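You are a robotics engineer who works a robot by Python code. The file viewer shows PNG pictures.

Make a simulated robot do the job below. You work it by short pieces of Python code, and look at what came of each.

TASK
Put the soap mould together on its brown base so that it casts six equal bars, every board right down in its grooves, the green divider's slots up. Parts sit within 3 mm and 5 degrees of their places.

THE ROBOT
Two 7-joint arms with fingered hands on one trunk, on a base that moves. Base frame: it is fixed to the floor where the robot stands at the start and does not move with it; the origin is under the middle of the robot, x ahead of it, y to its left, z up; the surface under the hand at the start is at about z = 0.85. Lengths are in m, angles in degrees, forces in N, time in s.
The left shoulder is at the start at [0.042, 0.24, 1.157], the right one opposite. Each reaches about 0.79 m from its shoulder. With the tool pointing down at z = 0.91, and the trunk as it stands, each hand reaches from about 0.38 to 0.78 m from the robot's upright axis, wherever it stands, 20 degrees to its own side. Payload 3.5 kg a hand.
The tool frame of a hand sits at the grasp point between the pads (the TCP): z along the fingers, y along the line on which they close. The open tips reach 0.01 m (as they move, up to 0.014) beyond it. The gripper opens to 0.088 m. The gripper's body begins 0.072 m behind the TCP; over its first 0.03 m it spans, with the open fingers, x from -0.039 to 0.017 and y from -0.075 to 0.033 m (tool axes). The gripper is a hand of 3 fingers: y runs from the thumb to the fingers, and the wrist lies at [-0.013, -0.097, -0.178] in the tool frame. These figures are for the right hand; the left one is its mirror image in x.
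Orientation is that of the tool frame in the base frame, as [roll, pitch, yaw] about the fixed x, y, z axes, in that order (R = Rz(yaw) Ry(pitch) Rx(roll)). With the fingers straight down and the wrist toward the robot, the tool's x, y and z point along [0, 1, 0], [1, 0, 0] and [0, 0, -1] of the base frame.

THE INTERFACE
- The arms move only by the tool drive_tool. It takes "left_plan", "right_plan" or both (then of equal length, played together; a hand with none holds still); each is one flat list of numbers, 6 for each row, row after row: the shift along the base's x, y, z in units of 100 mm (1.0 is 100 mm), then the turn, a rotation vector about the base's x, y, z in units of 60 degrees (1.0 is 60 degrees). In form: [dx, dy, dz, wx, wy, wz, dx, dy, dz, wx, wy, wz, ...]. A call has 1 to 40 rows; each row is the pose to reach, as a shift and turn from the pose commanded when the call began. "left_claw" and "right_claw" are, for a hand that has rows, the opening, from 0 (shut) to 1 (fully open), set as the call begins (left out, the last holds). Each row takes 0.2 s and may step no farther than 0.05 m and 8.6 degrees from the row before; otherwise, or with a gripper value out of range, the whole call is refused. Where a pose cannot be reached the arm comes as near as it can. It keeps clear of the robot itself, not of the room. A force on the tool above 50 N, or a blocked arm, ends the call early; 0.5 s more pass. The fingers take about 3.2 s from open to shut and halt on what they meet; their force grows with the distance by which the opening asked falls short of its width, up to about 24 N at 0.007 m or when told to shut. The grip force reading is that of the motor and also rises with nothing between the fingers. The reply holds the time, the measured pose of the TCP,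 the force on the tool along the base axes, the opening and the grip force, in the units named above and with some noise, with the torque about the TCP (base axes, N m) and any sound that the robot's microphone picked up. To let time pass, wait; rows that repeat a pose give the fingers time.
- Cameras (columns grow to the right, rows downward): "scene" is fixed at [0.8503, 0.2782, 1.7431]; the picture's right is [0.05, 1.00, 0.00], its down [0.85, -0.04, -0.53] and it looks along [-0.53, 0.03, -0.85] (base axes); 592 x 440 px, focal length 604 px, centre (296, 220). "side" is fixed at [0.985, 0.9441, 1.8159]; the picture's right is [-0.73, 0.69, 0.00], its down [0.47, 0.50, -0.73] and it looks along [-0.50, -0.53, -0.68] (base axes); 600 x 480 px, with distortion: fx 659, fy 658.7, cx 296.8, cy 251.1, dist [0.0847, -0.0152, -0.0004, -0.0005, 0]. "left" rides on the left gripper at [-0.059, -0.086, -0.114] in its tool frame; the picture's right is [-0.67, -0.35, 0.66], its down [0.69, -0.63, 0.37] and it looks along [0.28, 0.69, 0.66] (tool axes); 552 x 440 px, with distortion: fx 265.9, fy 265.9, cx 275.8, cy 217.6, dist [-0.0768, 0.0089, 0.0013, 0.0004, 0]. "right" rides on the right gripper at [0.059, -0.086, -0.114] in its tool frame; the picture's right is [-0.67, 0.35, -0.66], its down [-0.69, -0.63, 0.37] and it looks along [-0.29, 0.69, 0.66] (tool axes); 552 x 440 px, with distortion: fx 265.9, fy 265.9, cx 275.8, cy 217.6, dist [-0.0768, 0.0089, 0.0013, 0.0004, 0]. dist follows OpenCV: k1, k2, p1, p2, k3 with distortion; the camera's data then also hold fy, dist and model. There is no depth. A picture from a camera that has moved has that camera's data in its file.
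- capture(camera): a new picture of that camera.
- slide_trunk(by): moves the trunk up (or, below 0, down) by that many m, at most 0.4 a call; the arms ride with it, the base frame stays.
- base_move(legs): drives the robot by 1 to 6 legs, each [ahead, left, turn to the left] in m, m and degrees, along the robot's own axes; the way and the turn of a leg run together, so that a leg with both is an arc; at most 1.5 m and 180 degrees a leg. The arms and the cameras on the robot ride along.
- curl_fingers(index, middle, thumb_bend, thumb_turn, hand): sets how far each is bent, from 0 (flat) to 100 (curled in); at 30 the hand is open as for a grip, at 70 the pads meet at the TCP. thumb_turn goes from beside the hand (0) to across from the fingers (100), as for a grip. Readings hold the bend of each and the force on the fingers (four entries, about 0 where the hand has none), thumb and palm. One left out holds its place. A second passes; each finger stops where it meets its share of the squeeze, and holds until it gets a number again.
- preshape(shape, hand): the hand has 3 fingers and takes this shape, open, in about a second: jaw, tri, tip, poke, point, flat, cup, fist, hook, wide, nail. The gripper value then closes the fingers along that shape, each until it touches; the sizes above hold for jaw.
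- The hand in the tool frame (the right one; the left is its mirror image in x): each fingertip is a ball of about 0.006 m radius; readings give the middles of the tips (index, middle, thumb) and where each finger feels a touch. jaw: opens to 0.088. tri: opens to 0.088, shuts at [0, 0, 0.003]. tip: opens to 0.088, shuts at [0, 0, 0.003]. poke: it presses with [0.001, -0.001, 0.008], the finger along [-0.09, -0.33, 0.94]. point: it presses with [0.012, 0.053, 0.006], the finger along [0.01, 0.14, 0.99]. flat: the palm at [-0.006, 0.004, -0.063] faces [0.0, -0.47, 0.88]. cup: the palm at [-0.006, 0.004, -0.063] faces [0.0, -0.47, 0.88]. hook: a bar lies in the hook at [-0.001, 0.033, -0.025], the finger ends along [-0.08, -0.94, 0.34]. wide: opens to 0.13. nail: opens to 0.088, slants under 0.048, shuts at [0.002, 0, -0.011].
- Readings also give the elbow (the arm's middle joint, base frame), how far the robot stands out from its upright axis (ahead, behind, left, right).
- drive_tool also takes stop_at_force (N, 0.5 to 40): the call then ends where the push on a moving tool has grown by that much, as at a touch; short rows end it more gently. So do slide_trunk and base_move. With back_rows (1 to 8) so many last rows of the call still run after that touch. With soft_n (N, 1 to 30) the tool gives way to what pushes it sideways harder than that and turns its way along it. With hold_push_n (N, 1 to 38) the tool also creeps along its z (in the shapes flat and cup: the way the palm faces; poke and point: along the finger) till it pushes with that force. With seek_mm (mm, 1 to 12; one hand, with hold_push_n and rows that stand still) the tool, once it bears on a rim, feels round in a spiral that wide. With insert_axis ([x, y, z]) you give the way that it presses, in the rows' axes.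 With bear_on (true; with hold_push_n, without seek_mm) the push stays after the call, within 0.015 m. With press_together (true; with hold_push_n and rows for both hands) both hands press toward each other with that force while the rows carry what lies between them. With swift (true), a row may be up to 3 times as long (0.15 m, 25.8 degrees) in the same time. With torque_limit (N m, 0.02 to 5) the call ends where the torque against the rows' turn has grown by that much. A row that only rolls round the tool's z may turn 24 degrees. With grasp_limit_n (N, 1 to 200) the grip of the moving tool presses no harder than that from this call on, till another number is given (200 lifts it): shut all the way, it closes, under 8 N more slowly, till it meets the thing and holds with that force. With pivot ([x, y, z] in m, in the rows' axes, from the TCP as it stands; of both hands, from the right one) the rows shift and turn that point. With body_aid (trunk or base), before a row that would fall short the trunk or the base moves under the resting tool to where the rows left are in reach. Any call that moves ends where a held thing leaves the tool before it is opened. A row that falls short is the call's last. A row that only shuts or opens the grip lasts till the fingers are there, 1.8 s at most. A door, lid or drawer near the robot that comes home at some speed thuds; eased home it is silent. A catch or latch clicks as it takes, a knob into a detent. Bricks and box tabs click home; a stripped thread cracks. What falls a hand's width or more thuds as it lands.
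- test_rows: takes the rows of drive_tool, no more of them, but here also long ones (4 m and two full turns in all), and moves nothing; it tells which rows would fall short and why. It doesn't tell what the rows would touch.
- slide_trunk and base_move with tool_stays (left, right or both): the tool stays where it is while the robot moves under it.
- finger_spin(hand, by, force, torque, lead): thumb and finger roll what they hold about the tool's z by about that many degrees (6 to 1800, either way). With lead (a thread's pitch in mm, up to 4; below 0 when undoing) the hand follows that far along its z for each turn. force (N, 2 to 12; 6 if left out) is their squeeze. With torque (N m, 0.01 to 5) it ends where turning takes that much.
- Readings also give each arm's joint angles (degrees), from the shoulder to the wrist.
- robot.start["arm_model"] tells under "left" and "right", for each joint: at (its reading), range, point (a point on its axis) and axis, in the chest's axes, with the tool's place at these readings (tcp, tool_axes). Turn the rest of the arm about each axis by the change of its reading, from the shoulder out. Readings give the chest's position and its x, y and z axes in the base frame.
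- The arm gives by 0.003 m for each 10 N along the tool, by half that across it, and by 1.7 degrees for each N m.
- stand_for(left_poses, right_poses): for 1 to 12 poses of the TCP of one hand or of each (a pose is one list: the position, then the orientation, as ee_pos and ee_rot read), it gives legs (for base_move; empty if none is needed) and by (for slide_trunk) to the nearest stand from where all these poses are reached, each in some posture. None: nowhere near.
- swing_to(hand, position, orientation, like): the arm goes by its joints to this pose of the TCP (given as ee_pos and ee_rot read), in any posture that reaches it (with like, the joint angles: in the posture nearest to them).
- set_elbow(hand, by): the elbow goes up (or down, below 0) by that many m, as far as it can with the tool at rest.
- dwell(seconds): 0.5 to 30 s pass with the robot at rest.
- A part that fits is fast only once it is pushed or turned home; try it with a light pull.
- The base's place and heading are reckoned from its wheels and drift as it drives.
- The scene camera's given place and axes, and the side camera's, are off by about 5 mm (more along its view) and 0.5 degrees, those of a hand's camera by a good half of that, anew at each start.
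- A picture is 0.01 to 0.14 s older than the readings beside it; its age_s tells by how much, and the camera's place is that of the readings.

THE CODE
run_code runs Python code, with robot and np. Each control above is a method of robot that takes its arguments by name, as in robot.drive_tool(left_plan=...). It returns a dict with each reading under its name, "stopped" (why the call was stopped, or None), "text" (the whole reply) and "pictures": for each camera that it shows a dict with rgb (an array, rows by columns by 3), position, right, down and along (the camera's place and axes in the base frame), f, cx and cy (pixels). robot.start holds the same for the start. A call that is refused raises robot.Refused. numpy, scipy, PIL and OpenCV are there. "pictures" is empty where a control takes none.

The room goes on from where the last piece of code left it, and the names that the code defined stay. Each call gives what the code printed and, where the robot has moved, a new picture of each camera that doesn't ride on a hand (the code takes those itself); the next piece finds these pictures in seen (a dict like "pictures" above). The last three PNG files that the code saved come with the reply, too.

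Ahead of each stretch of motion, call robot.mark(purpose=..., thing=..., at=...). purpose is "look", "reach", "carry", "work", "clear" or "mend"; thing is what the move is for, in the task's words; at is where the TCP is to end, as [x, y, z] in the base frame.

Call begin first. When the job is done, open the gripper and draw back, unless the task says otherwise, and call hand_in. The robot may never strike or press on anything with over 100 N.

Request:
begin()

```text
The code runs in /workdir/runs/start0.
time: 0.0
left_ee_pos: [0.336, 0.4661, 1.1995]
left_ee_rot: [-180.0, -0.1, 90.0]
left_ft_force: [-0.3, 0.3, 0.1]
left_ft_torque: [0.01, -0.01, 0.03]
left_grip_width: 0.0876
left_gripper_force: 0.1
left_shape: jaw
left_bend: [30.0, 30.0, 30.0, 97.0]
left_finger forces: [0.0, 0.0, 0.0, 0.0, 0.0, 0.0]
left_fingertips: [[-0.0047, 0.049, 0.0015], [0.009, 0.0501, 0.0029], [0.0006, -0.0508, 0.0005]]
left_joint angles: [-17.2, 89.6, 69.4, 111.7, 137.2, -119.2, 59.4]
left_elbow: [0.0341, 0.541, 1.1819]
right_ee_pos: [0.4428, 0.0263, 1.0945]
right_ee_rot: [-179.9, 0.0, 89.9]
right_ft_force: [-1.0, -0.3, 0.3]
right_ft_torque: [0.02, 0.03, 0.01]
right_grip_width: 0.0877
right_gripper_force: 0.0
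right_shape: jaw
right_bend: [30.0, 30.0, 30.0, 97.0]
right_finger forces: [0.0, 0.0, 0.0, 0.0, 0.0, 0.0]
right_fingertips: [[0.0046, 0.049, 0.0015], [-0.0099, 0.0497, 0.0033], [-0.0002, -0.05, 0.0015]]
right_joint angles: [124.2, 40.0, -87.7, 111.4, -128.9, 95.2, -108.4]
right_elbow: [0.3258, -0.268, 1.3348]
trunk travel left (down, up): [-0.236, 0.218]
robot x, y, heading: [-0.0007, 0.0001, -0.1]
stands out: [0.507, 0.23, 0.605, 0.327]
chest position: [0.0111, 0.0022, 1.1595]
chest axes: [[0.9917, -0.0002, -0.1289], [0.0, 1.0, -0.0017], [0.1289, 0.0017, 0.9917]]
at 0 s; pictures: scene, side
```

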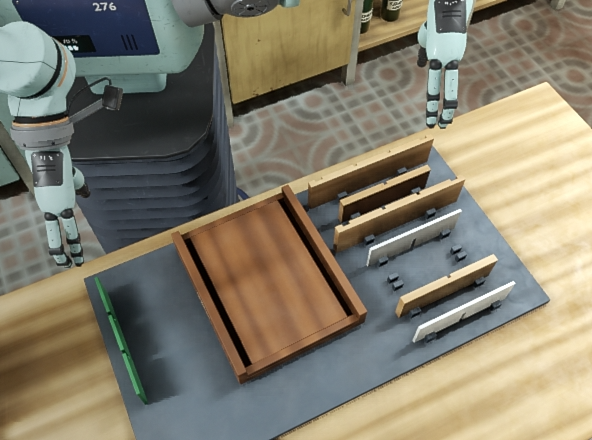

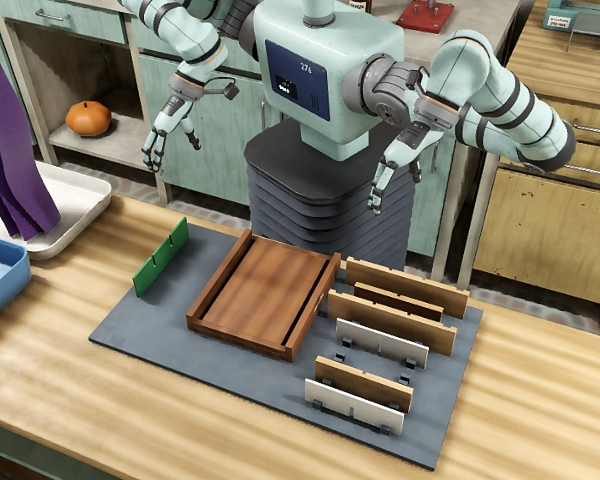

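```python
from PIL import Image
import cv2
print(robot.start.keys())
P=robot.start['pictures']
for k,v in P.items():
    print(k,{a:(b if a!='rgb' else b.shape) for a,b in v.items()})
def crop(img,box,s,name):
    im=Image.fromarray(img).crop(box); im=im.resize((im.width*s,im.height*s),Image.LANCZOS); im.save(name)
crop(P['scene']['rgb'],(290,120,550,360),5,'a.png')
crop(P['side']['rgb'],(280,240,490,450),6,'b.png')
crop(P['scene']['rgb'],(70,170,380,420),4,'c.png')
print(robot.start['arm_model'])
```

```text
dict_keys(['stopped', 'text', 'time', 'left_ee_pos', 'left_ee_rot', 'left_ft_force', 'left_ft_torque', 'left_grip_width', 'left_gripper_force', 'left_shape', 'left_bend', 'left_finger forces', 'left_fingertips', 'left_joint angles', 'left_elbow', 'right_ee_pos', 'right_ee_rot', 'right_ft_force', 'right_ft_torque', 'right_grip_width', 'right_gripper_force', 'right_shape', 'right_bend', 'right_finger forces', 'right_fingertips', 'right_joint angles', 'right_elbow', 'trunk travel left (down, up)', 'robot x, y, heading', 'stands out', 'chest position', 'chest axes', 'pictures', 'arm_model'])
scene {'position': array([0.8503, 0.2782, 1.7431]), 'right': array([0.0488, 0.9988, 0.    ]), 'down': array([ 0.8487, -0.0414, -0.5273]), 'along': array([-0.5267,  0.0257, -0.8497]), 'f': 604.4, 'cx': 296.0, 'cy': 220.0, 'age_s': 0.054, 'rgb': (440, 592, 3)}
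right {'position': array([0.3578, 0.0855, 1.2103]), 'right': array([ 0.3515, -0.6693,  0.6546]), 'down': array([-0.6298, -0.6863, -0.3635]), 'along': array([ 0.6926, -0.2845, -0.6628]), 'f': 265.9, 'cx': 275.8, 'cy': 217.6, 'fy': 265.9, 'dist': array([-0.0768,  0.0089,  0.0013,  0.0004,  0.    ]), 'model': 'radial', 'age_s': 0.034, 'rgb': (440, 552, 3)}
left {'position': array([0.2501, 0.4071, 1.3137]), 'right': array([-0.3498, -0.6697, -0.6551]), 'down': array([-0.6287,  0.6862, -0.3658]), 'along': array([ 0.6944,  0.2839, -0.6612]), 'f': 265.9, 'cx': 275.8, 'cy': 217.6, 'fy': 265.9, 'dist': array([-0.0768,  0.0089,  0.0013,  0.0004,  0.    ]), 'model': 'radial', 'age_s': 0.024, 'rgb': (440, 552, 3)}
side {'position': array([0.985 , 0.9441, 1.8159]), 'right': array([-0.7272,  0.6864,  0.    ]), 'down': array([ 0.4689,  0.4968, -0.7303]), 'along': array([-0.5013, -0.5311, -0.6831]), 'f': 659.0, 'cx': 296.8, 'cy': 251.1, 'fy': 658.7, 'dist': array([ 0.0847, -0.0152, -0.0004, -0.0005,  0.    ]), 'model': 'radial', 'age_s': 0.039, 'rgb': (480, 600, 3)}
{'left': {'at': [-17.17, 89.62, 69.37, 111.69, 137.24, -119.23, 59.35], 'range': [[-66.0, 170.0], [-23.0, 147.0], [-147.0, 147.0], [2.0, 144.0], [-164.0, 164.0], [-164.0, 164.0], [-172.0, 172.0]], 'point': [[0.0373, 0.171, 0.0012], [0.0314, 0.2381, 0.0022], [0.0233, 0.3281, 0.0029], [0.0218, 0.5394, 0.0276], [0.0796, 0.537, 0.1041], [0.1941, 0.474, 0.248], [0.2327, 0.4741, 0.2088]], 'axis': [[0.0009, -0.9548, -0.2972], [0.956, 0.0879, -0.2798], [0.0893, -0.996, -0.0077], [0.7963, 0.0761, -0.6001], [-0.5889, 0.324, -0.7404], [-0.8821, -0.4407, -0.1668], [-0.7009, -0.0021, 0.7133]], 'slides': [False, False, False, False, False, False, False], 'tcp': [0.3134, 0.4618, 0.0843], 'tool_axes': [[0.0003, 1.0, 0.0031], [0.9915, -0.0007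, 0.1305], [0.1305, 0.0031, -0.9914]]}, 'right': {'at': [124.21, 40.02, -87.74, 111.36, -128.92, 95.2, -108.37], 'range': [[-66.0, 170.0], [-23.0, 147.0], [-147.0, 147.0], [2.0, 144.0], [-164.0, 164.0], [-164.0, 164.0], [-172.0, 172.0]], 'point': [[0.0374, -0.175, 0.0007], [0.0538, -0.2333, 0.0303], [0.1225, -0.253, 0.0855], [0.2915, -0.2715, 0.2134], [0.3152, -0.1788, 0.2066], [0.3154, 0.0094, 0.1578], [0.3539, 0.0095, 0.1185]], 'axis': [[-0.0004, -0.9558, 0.2939], [0.564, -0.2429, -0.7892], [0.7609, -0.2185, 0.611], [-0.5762, 0.2054, 0.7911], [0.0007, 0.968, -0.2509], [-0.2368, 0.2754, -0.9317], [0.7001, 0.0027, -0.714]], 'slides': [False, False, False, False, False, False, False], 'tcp': [0.4344, 0.0227, -0.0059], 'tool_axes': [[-0.0008, 1.0, 0.003], [0.9916, 0.0004, 0.1294], [0.1294, 0.003, -0.9916]]}}
at 0 s; pictures: a.png, b.png, c.png
```

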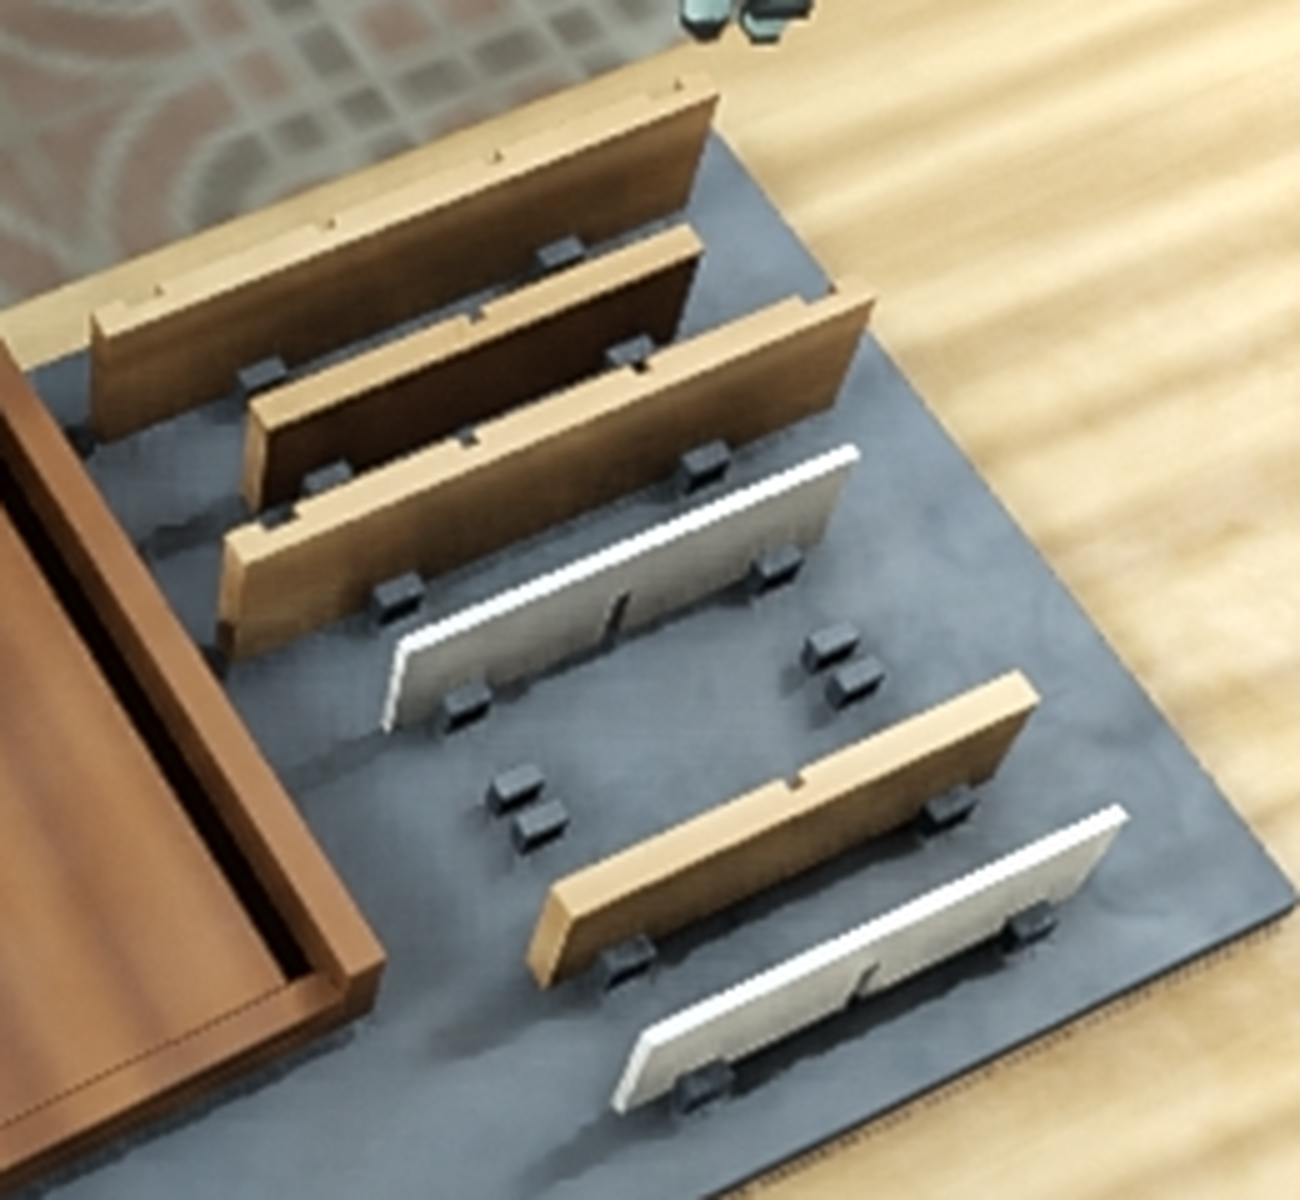

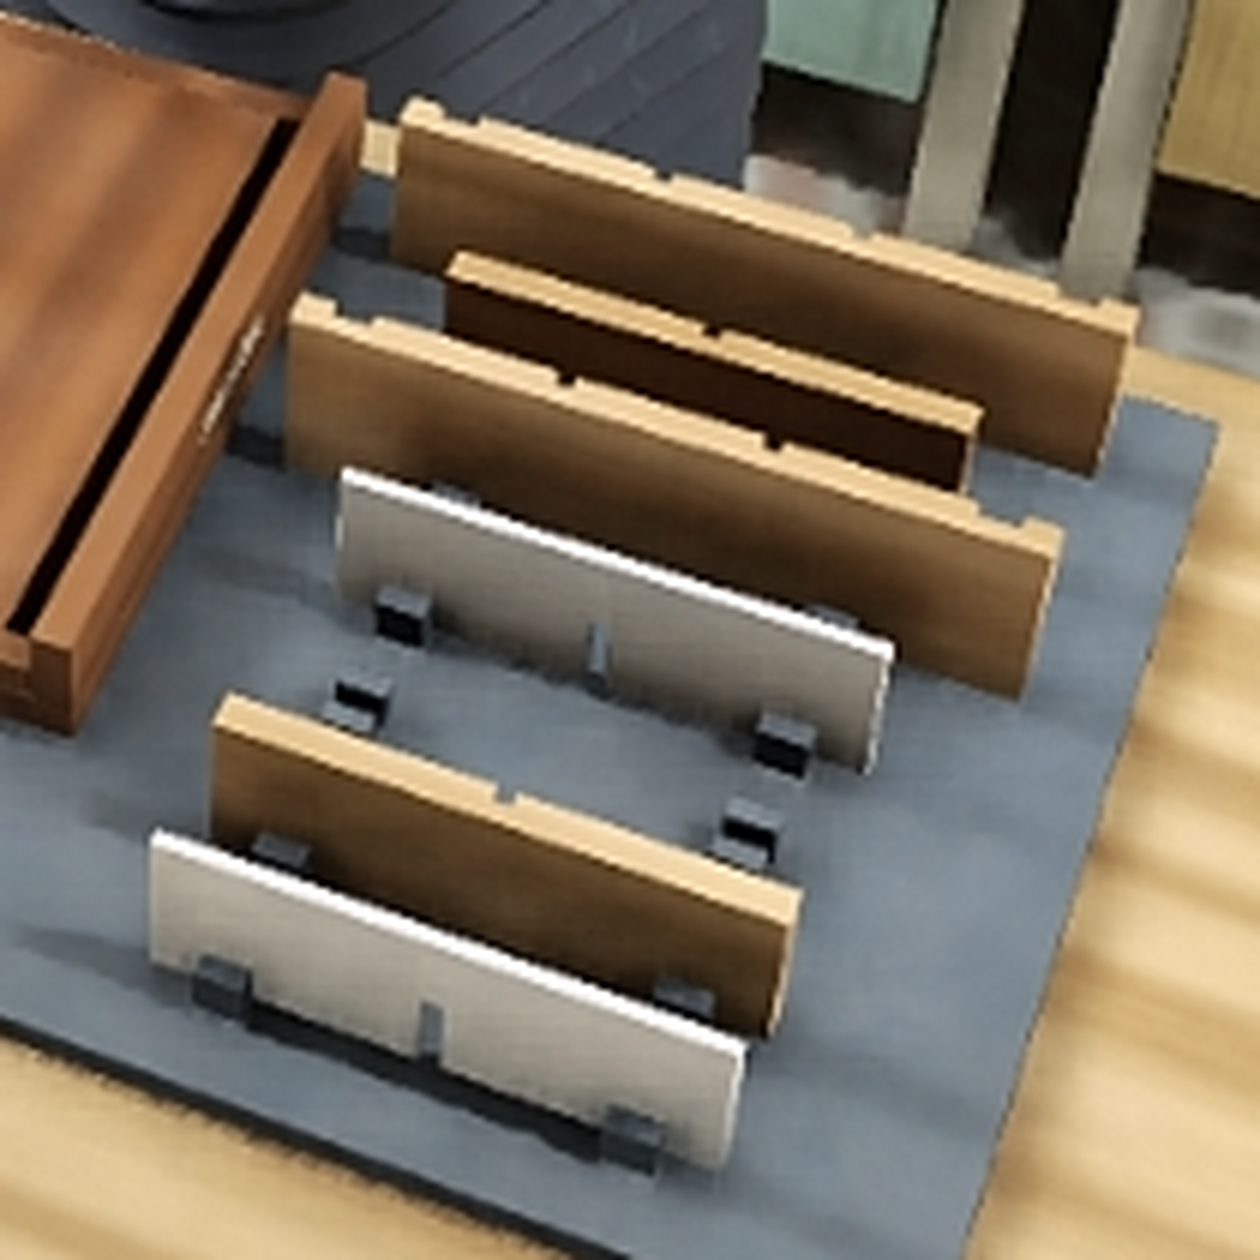

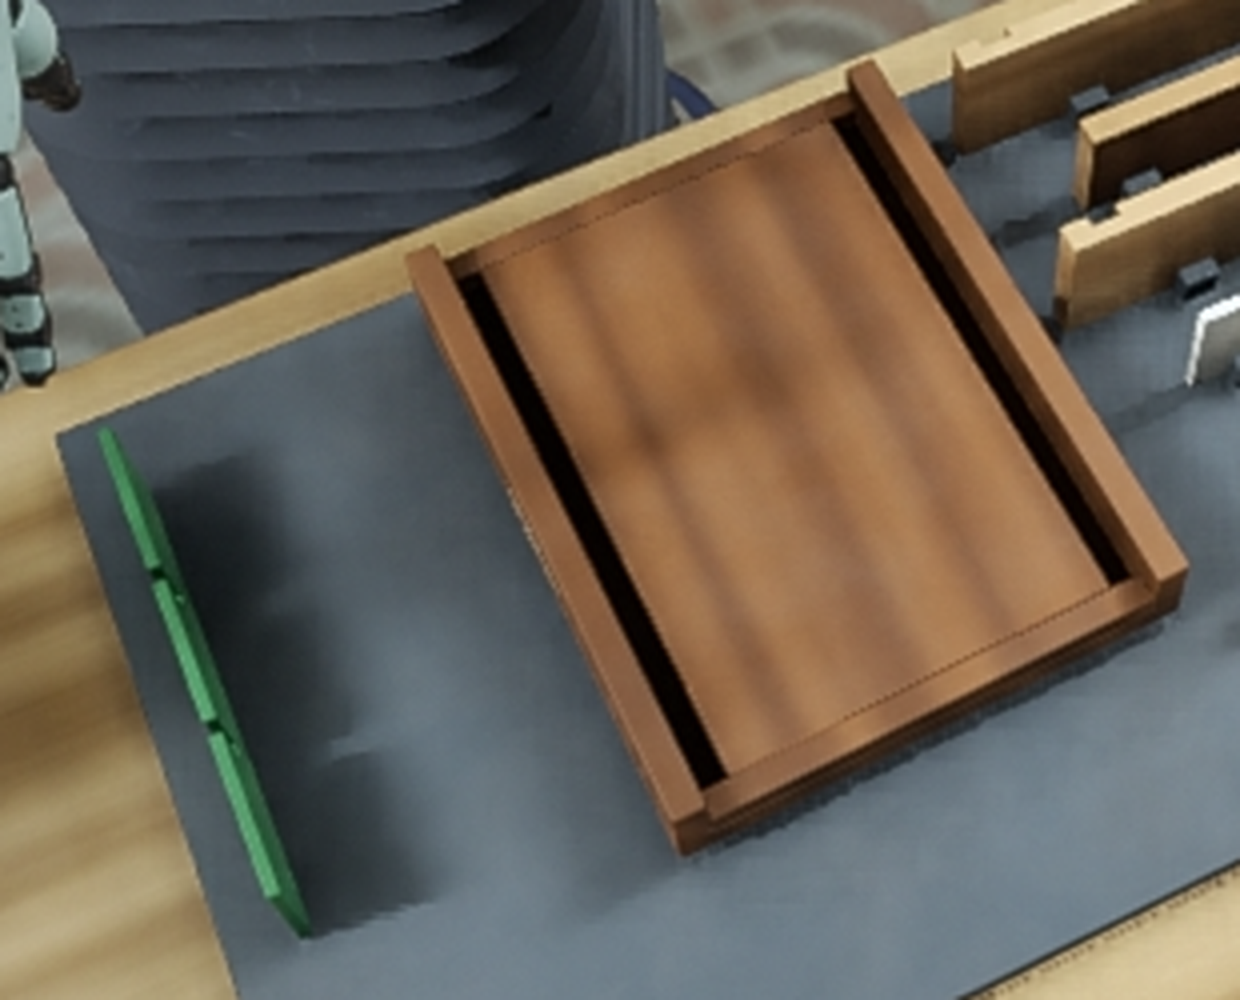

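```python
def cap(c):
    return robot.capture(camera=c)['pictures'][c]
def avg(c,n=8):
    ps=[cap(c) for i in range(n)]
    p=dict(ps[-1]); p['rgb']=np.mean([q['rgb'].astype(float) for q in ps],0).round().astype(np.uint8)
    for k in ['position','right','down','along']: p[k]=np.mean([q[k] for q in ps],0)
    return p
S0={c:avg(c,4) for c in ['scene','side','left','right']}
crop(S0['left']['rgb'],(0,0,552,440),2,'a.png')
crop(S0['right']['rgb'],(0,0,552,440),2,'b.png')
crop(S0['side']['rgb'],(110,200,360,380),5,'c.png')
print(robot.capture(camera='side')['text'])
```

```text
taken
at 0 s; pictures: a.png, b.png, c.png
```

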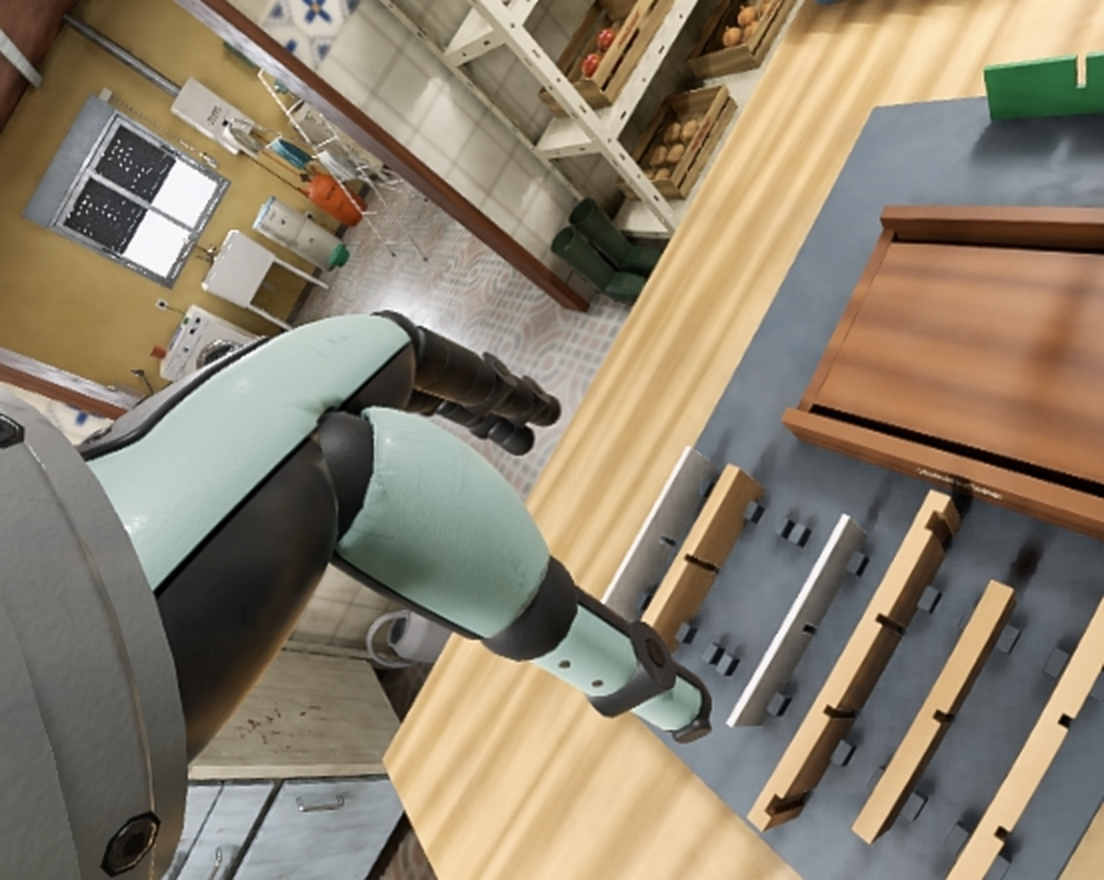

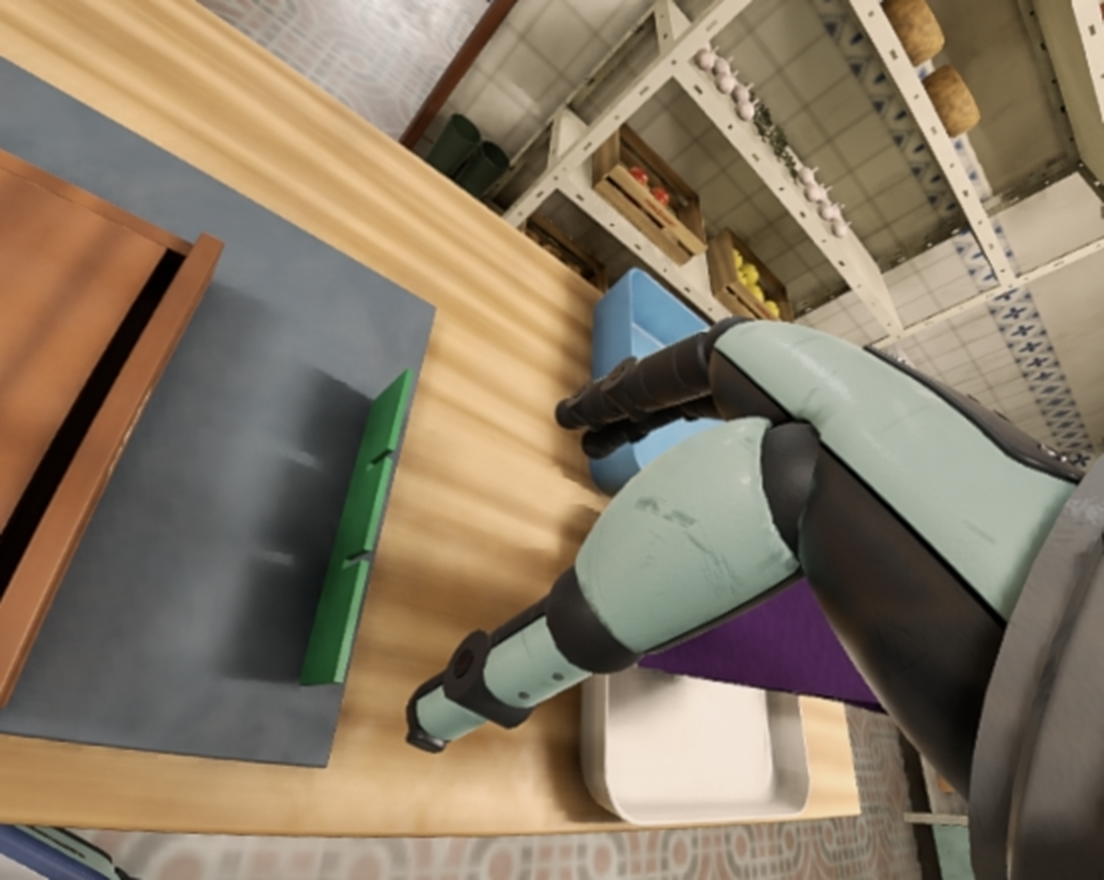

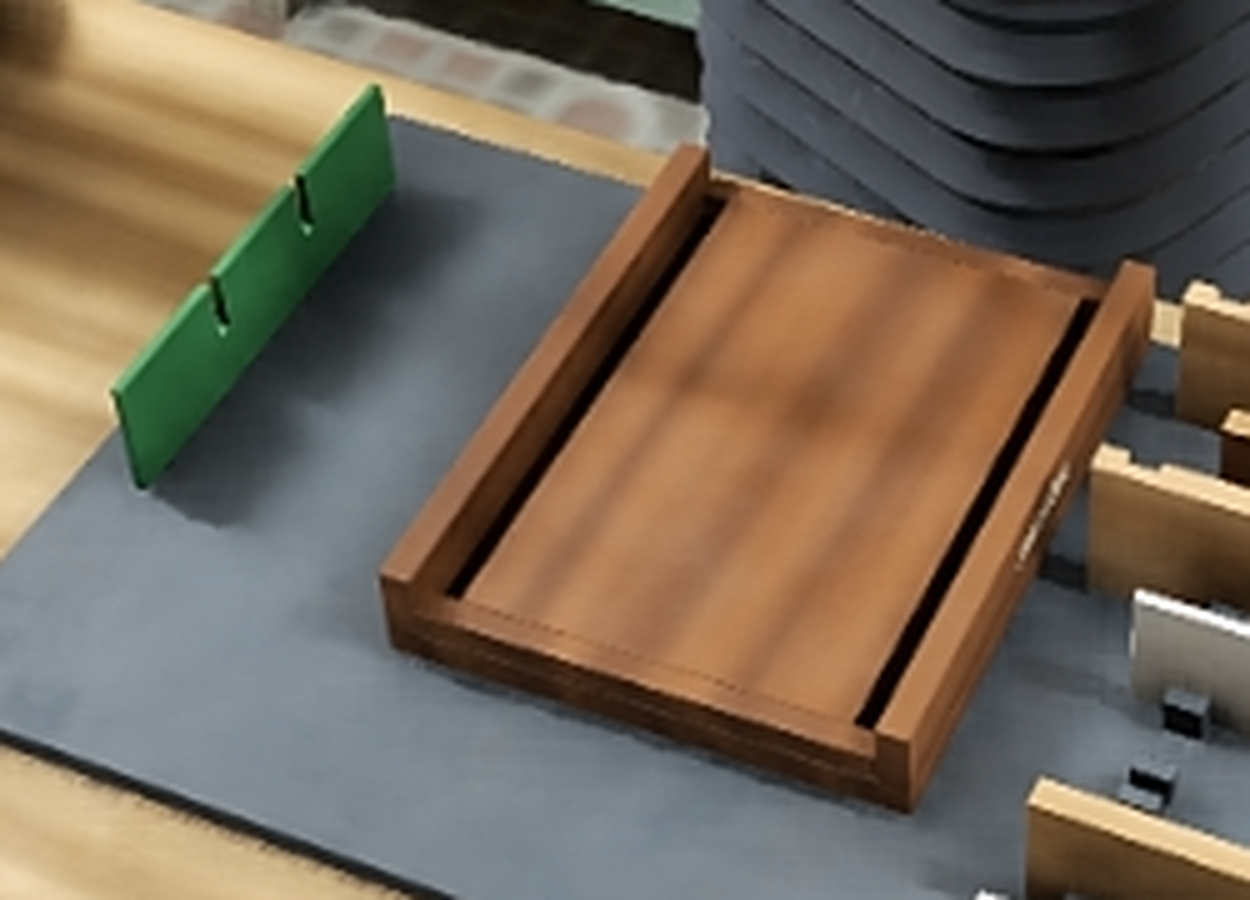

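```python
from scipy.spatial.transform import Rotation as Rot
from scipy.optimize import least_squares
np.set_printoptions(precision=4,suppress=True,linewidth=160)
def KD(p):
    K=np.array([[p['f'],0,p['cx']],[0,p.get('fy',p['f']),p['cy']],[0,0,1.]]); return K,np.array(p.get('dist',np.zeros(5)),float)
def Rc(p):
    R=np.array([p['right'],p['down'],p['along']]).T
    u,s,vt=np.linalg.svd(R); return u@vt
def proj(p,X):
    X=np.atleast_2d(X); c=(X-p['position'])@Rc(p); K,D=KD(p)
    x=c[:,0]/c[:,2]; y=c[:,1]/c[:,2]; r2=x*x+y*y
    k=1+D[0]*r2+D[1]*r2*r2+D[4]*r2**3
    xd=x*k+2*D[2]*x*y+D[3]*(r2+2*x*x); yd=y*k+D[2]*(r2+2*y*y)+2*D[3]*x*y
    return np.c_[K[0,0]*xd+K[0,2],K[1,1]*yd+K[1,2]]
def ray(p,uv):
    K,D=KD(p); n=cv2.undistortPointsIter(np.array(uv,float).reshape(-1,1,2),K,D,None,None,(3,50,1e-9)).reshape(-1,2)
    d=np.c_[n,np.ones(len(n))]@Rc(p).T; return (d/np.linalg.norm(d,axis=1)[:,None]).squeeze()
def onz(p,uv,z):
    d=ray(p,uv); return p['position']+d*(z-p['position'][2])/d[2]
def tri(obs):
    A=np.zeros((3,3));b=np.zeros(3)
    for p,uv in obs:
        d=ray(p,uv);M=np.eye(3)-np.outer(d,d);A+=M;b+=M@p['position']
    X=np.linalg.solve(A,b); return X,np.concatenate([proj(p,X)[0]-uv for p,uv in obs])
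def C(o,s): return lambda x,y: np.array([o[0]+x/s,o[1]+y/s])
sc=C((70,170),4); sd=C((110,200),5); sa=C((290,120),5); sb=C((280,240),6); h=C((0,0),2)
pts={
'railR_no':dict(scene=sc(406,255),side=sd(682,143)),
'railR_ni':dict(scene=sc(436,245),side=sd(709,149)),
'railR_fo':dict(scene=sc(668,822),side=sd(379,573),left=h(884,207),right=h(223,242)),
'railR_fi':dict(scene=sc(703,808),side=sd(408,581),left=h(881,219),right=h(202,233)),
'railR_fob':dict(scene=sc(683,856),side=sd(391,645)),
'railL_ni':dict(scene=sc(848,68),side=sd(1124,260)),
'railL_no':dict(scene=sc(873,58),side=sd(1155,267)),
'railL_fi':dict(scene=sc(1157,582),side=sd(876,732),left=h(788,407)),
'railL_fo':dict(scene=sc(1188,567),side=sd(912,742),left=h(781,421)),
'railL_fob':dict(scene=sc(1177,610),side=sd(908,812)),
'grR_ni':dict(scene=sc(480,272),side=sd(729,201)),
'grR_fi':dict(scene=sc(727,778),side=sd(464,600),right=h(167,248)),
'grL_ni':dict(scene=sc(831,121),side=sd(1081,297)),
'grL_fi':dict(scene=sc(1111,587),side=sd(854,722),left=h(813,404)),
'green_nt':dict(scene=sc(104,429),side=sd(376,86),right=h(340,681)),
'green_ft':dict(scene=sc(272,895),side=sd(114,392),right=h(411,371),left=h(985,68)),
'green_fb':dict(scene=sc(306,937),side=sd(141,489),left=h(991,120)),
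'L1_r':dict(scene=sa(106,337),side=sb(402,118)),
'L1_l':dict(scene=sa(719,94),side=sb(1133,333)),
'L1_lb':dict(scene=sa(686,208),side=sb(1095,477)),
'E1_r':dict(scene=sa(266,430),side=sb(445,277),left=h(992,580)),
'E1_l':dict(scene=sa(704,249),side=sb(976,431),left=h(852,827)),
'L2_r':dict(scene=sa(241,563),side=sb(291,319),left=h(931,490)),
'L2_l':dict(scene=sa(877,297),side=sb(1057,558),left=h(748,817)),
'L2_lb':dict(scene=sa(833,407),side=sb(1021,700)),
'W1_r':dict(scene=sa(404,648),side=sb(343,478),left=h(843,514)),
'W1_l':dict(scene=sa(859,456),side=sb(891,657),left=h(727,722)),
'E2_r':dict(scene=sa(570,918),side=sb(213,721),left=h(728,464)),
'E2_l':dict(scene=sa(1040,698),side=sb(792,922)),
'W2_r':dict(scene=sa(650,1042),side=sb(152,841),left=h(690,447)),
'W2_l':dict(scene=sa(1128,816),side=sb(743,1056)),
'W2_lb':dict(scene=sa(1076,900),side=sb(722,1172)),
}
for k,o in pts.items():
    X,r=tri([(S0[c],uv) for c,uv in o.items() if c in('scene','side')]); print(k,X,r.round(1),{c:(proj(S0[c],X)[0]-uv).round(1) for c,uv in o.items() if c in('left','right')})
```

```text
railR_no [0.3362 0.0989 0.8891] [ 0.1 -0.7 -0.4  0.4] {}
railR_ni [0.3321 0.1112 0.8905] [ 0.1 -1.1 -0.6  0.6] {}
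railR_fo [0.5761 0.207  0.8881] [ 0.2 -1.8 -1.1  0.8] {'left': array([2.3, 9.1]), 'right': array([-2.4, 16.5])}
railR_fi [0.5722 0.2198 0.8909] [ 0.3 -1.9 -1.2  0.9] {'left': array([-0.5,  8.4]), 'right': array([-1.6, 13.6])}
railR_fob [0.5774 0.2094 0.8502] [ 0.2 -1.6 -1.   0.7] {}
railL_ni [0.2555 0.2833 0.8945] [ 0.  -0.6 -0.3  0.4] {}
railL_no [0.2493 0.2943 0.8934] [ 0.1 -1.  -0.5  0.6] {}
railL_fi [0.4941 0.3916 0.8912] [ 0.1 -1.5 -1.   0.8] {'left': array([0.7, 8.5])}
railL_fo [0.4885 0.404  0.8917] [ 0.1 -1.7 -1.1  1. ] {'left': array([0.6, 8.5])}
railL_fob [0.49   0.4034 0.8526] [ 0.1 -1.5 -1.   0.9] {}
grR_ni [0.3354 0.1267 0.8729] [ 0.1 -1.1 -0.6  0.6] {}
grR_fi [0.5549 0.2275 0.8725] [ 0.3 -2.2 -1.4  1. ] {'right': array([-2.5, 15.9])}
grL_ni [0.2715 0.2751 0.8783] [ 0.  -0.6 -0.4  0.4] {}
grL_fi [0.4902 0.3754 0.8789] [ 0.1 -1.5 -0.9  0.8] {'left': array([-0.5,  7.7])}
green_nt [ 0.4141 -0.0119  0.8976] [ 0.1 -0.9 -0.5  0.4] {'right': array([-6.4, 13.4])}
green_ft [0.5993 0.0701 0.8997] [ 0.3 -1.5 -0.9  0.6] {'right': array([-5.3, 12.1]), 'left': array([-0., 11.])}
green_fb [0.5984 0.0702 0.8436] [ 0.4 -1.8 -1.1  0.7] {'left': array([1., 9.])}
L1_r [0.2734 0.3319 0.9173] [ 0.1 -1.3 -0.7  0.8] {}
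L1_l [0.1811 0.553  0.9189] [ 0.1 -1.3 -0.8  1. ] {}
L1_lb [0.1819 0.5533 0.8534] [ 0.1 -1.  -0.6  0.7] {}
E1_r [0.306  0.3832 0.9052] [ 0.1 -0.8 -0.5  0.5] {'left': array([-1.3,  9. ])}
E1_l [0.2396 0.54   0.9079] [ 0.1 -1.5 -0.9  1. ] {'left': array([-0.4,  8.7])}
L2_r [0.3626 0.3694 0.9161] [ 0.1 -1.  -0.6  0.6] {'left': array([ 0.6, 10.5])}
L2_l [0.2707 0.5911 0.9189] [ 0.1 -1.3 -0.8  0.9] {'left': array([0.5, 7.7])}
L2_lb [0.2712 0.5912 0.8529] [ 0.1 -1.2 -0.8  0.9] {}
W1_r [0.3902 0.4195 0.9051] [ 0.1 -0.9 -0.5  0.5] {'left': array([1.3, 9.5])}
W1_l [0.3267 0.5766 0.9081] [ 0.1 -1.2 -0.8  0.8] {'left': array([-0.3,  7.6])}
E2_r [0.4849 0.4586 0.907 ] [ 0.1 -1.5 -1.   0.9] {'left': array([0.2, 7.1])}
E2_l [0.4192 0.6153 0.9095] [ 0.1 -1.4 -0.9  0.9] {}
W2_r [0.5257 0.4763 0.907 ] [ 0.1 -1.2 -0.8  0.7] {'left': array([-1. ,  6.8])}
W2_l [0.4609 0.633  0.9093] [ 0.1 -1.3 -0.9  0.9] {}
W2_lb [0.4623 0.6332 0.8537] [ 0.1 -2.  -1.5  1.4] {}
at 0 s; pictures: none, as the robot has not moved
```

```python
def Rz(a): 
    a=np.radians(a); return np.array([[np.cos(a),-np.sin(a),0],[np.sin(a),np.cos(a),0],[0,0,1.]])
def corr(p,e):
    # e: translation (m) and rotation (deg), both in the camera's own axes
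    R=Rc(p); q=dict(p); q['position']=p['position']+R@e[:3]
    R2=R@Rot.from_rotvec(np.radians(e[3:6])).as_matrix(); q['right'],q['down'],q['along']=R2.T; return q
M=dict(z0=.85,Bx=.413,By=.251,Ba=24.4,BL=.262,BW=.214,Rt=.013,Rh=.04,Fh=.024,GL=.242,Gi=.081,Gw=.013,
 LL=.24,Lh=.065,T=.012,EL=.17,Eh=.055,WL=.17,Wh=.055,t=.005,DL=.203,Dh=.055,
 L1x=.222,L1y=.44,L1a=22.6,E1x=.267,E1y=.459,E1a=22.6,L2x=.311,L2y=.478,L2a=22.6,W1x=.356,W1y=.497,W1a=22.6,
 E2x=.447,E2y=.535,E2a=22.6,W2x=.491,W2y=.554,W2a=22.6,Dx=.507,Dy=.029,Da=113.9)
def W(m,o,l): return np.array([m[o+'x'],m[o+'y'],m['z0']])+Rz(m[o+'a'])@np.array(l)
def mpts(m):
    r={}
    for s,sy in(('R',-1),('L',1)):
        for e,sx in(('n',-1),('f',1)):
            r[f'rail{s}_{e}o']=W(m,'B',[sx*m['BL']/2,sy*m['BW']/2,m['Rh']])
            r[f'rail{s}_{e}ob']=W(m,'B',[sx*m['BL']/2,sy*m['BW']/2,0])
            r[f'rail{s}_{e}i']=W(m,'B',[sx*m['BL']/2,sy*(m['BW']/2-m['Rt']),m['Rh']])
            r[f'gr{s}_{e}i']=W(m,'B',[sx*m['GL']/2,sy*m['Gi'],m['Fh']])
    r['green_nt']=W(m,'D',[0,m['DL']/2,m['Dh']]);r['green_ft']=W(m,'D',[0,-m['DL']/2,m['Dh']]);r['green_fb']=W(m,'D',[0,-m['DL']/2,0])
    for o in['L1','L2','E1','E2','W1','W2']:
        L=m[o[0]+'L'];H=m[o[0]+'h'];T=m['t'] if o[0]=='W' else m['T']
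        r[o+'_r']=W(m,o,[T/2,-L/2,H]);r[o+'_l']=W(m,o,[T/2,L/2,H]);r[o+'_lb']=W(m,o,[T/2,L/2,0])
    return r
cams=['scene','side','left','right']
keys=[k for k in M if k not in('T','t','Gw')]
sig={'scene':np.array([.005,.005,.01,.5,.5,.5]),'side':np.array([.005,.005,.01,.5,.5,.5]),'left':np.array([.003,.003,.005,.3,.3,.3]),'right':np.array([.003,.003,.005,.3,.3,.3])}
def f(x):
    m=dict(M);m.update(zip(keys,x));E=x[len(keys):].reshape(4,6);r=[]
    cc={c:corr(S0[c],E[i]) for i,c in enumerate(cams)};mp=mpts(m)
    for k,o in pts.items():
        for c,uv in o.items(): r+=list((proj(cc[c],mp[k])[0]-uv)/.5)
    for i,c in enumerate(cams): r+=list(E[i]/sig[c])
    r.append((m['z0']-.85)/.005)
    return np.array(r)
s=least_squares(f,np.r_[[M[k] for k in keys],np.zeros(24)],loss='soft_l1',x_scale='jac')
M.update(zip(keys,s.x));CE=dict(zip(cams,s.x[len(keys):].reshape(4,6)))
print({k:round(float(v),4) for k,v in M.items()});print(CE);print(np.std(s.fun[:-25])*.5,abs(s.fun[:-25]).max()*.5)
cov=np.linalg.inv(s.jac.T@s.jac);print(dict(zip(keys,np.sqrt(np.diag(cov)).round(4).tolist())))
```

```text
{'z0': 0.8616, 'Bx': 0.4214, 'By': 0.2493, 'Ba': 24.4932, 'BL': 0.2603, 'BW': 0.2111, 'Rt': 0.0124, 'Rh': 0.0427, 'Fh': 0.0275, 'GL': 0.2382, 'Gi': 0.0797, 'Gw': 0.013, 'LL': 0.2378, 'Lh': 0.0662, 'T': 0.012, 'EL': 0.1684, 'Eh': 0.0548, 'WL': 0.1681, 'Wh': 0.0551, 't': 0.005, 'DL': 0.1969, 'Dh': 0.0551, 'L1x': 0.231, 'L1y': 0.4355, 'L1a': 22.7965, 'E1x': 0.2758, 'E1y': 0.4543, 'E1a': 22.9164, 'L2x': 0.3199, 'L2y': 0.4731, 'L2a': 22.8723, 'W1x': 0.3644, 'W1y': 0.492, 'W1a': 22.7002, 'E2x': 0.4526, 'E2y': 0.5292, 'E2a': 23.105, 'W2x': 0.4969, 'W2y': 0.548, 'W2a': 22.3678, 'Dx': 0.5158, 'Dy': 0.0319, 'Da': 113.722}
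{'scene': array([ 0.0006, -0.0005, -0.0003, -0.0175, -0.1674,  0.0304]), 'side': array([-0.0016, -0.0012, -0.0005,  0.1452, -0.3402,  0.3344]), 'left': array([-0.0016,  0.0016,  0.0029, -0.1491, -0.2449, -0.2292]), 'right': array([-0.0002,  0.0031,  0.0083, -0.2667,  0.1726, -0.0117])}
0.31655557288257147 1.0545137508393623
{'z0': 0.0048, 'Bx': 0.0034, 'By': 0.0028, 'Ba': 0.2129, 'BL': 0.002, 'BW': 0.0017, 'Rt': 0.0004, 'Rh': 0.0009, 'Fh': 0.0009, 'GL': 0.0019, 'Gi': 0.0007, 'LL': 0.0019, 'Lh': 0.001, 'EL': 0.0014, 'Eh': 0.001, 'WL': 0.0014, 'Wh': 0.001, 'DL': 0.0018, 'Dh': 0.0012, 'L1x': 0.0038, 'L1y': 0.0029, 'L1a': 0.3506, 'E1x': 0.0036, 'E1y': 0.0028, 'E1a': 0.3084, 'L2x': 0.0034, 'L2y': 0.0028, 'L2a': 0.2635, 'W1x': 0.0034, 'W1y': 0.0028, 'W1a': 0.353, 'E2x': 0.0033, 'E2y': 0.0029, 'E2a': 0.365, 'W2x': 0.0033, 'W2y': 0.003, 'W2a': 0.3521, 'Dx': 0.0036, 'Dy': 0.0036, 'Da': 0.2616}
at 0 s; pictures: none, as the robot has not moved
```

```python
from PIL import ImageDraw
def Rt(r,h): return Rot.from_euler('xyz',r[h+'_ee_rot'],degrees=True).as_matrix()
def tips(r,h): return np.array(r[h+'_ee_pos'])+np.array(r[h+'_fingertips'])@Rt(r,h).T
r0=robot.start
tiles=[]
for c,hh in [('scene','right'),('scene','left'),('side','right'),('side','left'),('left','left'),('right','right')]:
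    p=corr(S0[c],CE[c]);X=tips(r0,hh);uv=proj(p,X);m=uv.mean(0).astype(int)
    w=30 if c in('scene','side') else 120
    s=240//w
    im=Image.fromarray(p['rgb']).crop((m[0]-w,m[1]-w,m[0]+w,m[1]+w)).resize((480,480),Image.LANCZOS);d=ImageDraw.Draw(im)
    for u,x in zip(uv,X):
        rr=.006*p['f']/((x-p['position'])@p['along'])*s;q=(u-(m-w))*s;d.ellipse([q[0]-rr,q[1]-rr,q[0]+rr,q[1]+rr],outline='red')
    tiles.append(np.array(im))
Image.fromarray(np.vstack([np.hstack(tiles[:3]),np.hstack(tiles[3:])])).save('a.png')
crop(S0['left']['rgb'],(290,190,552,440),5,'b.png')
```

```text
at 0 s; pictures: a.png, b.png
```

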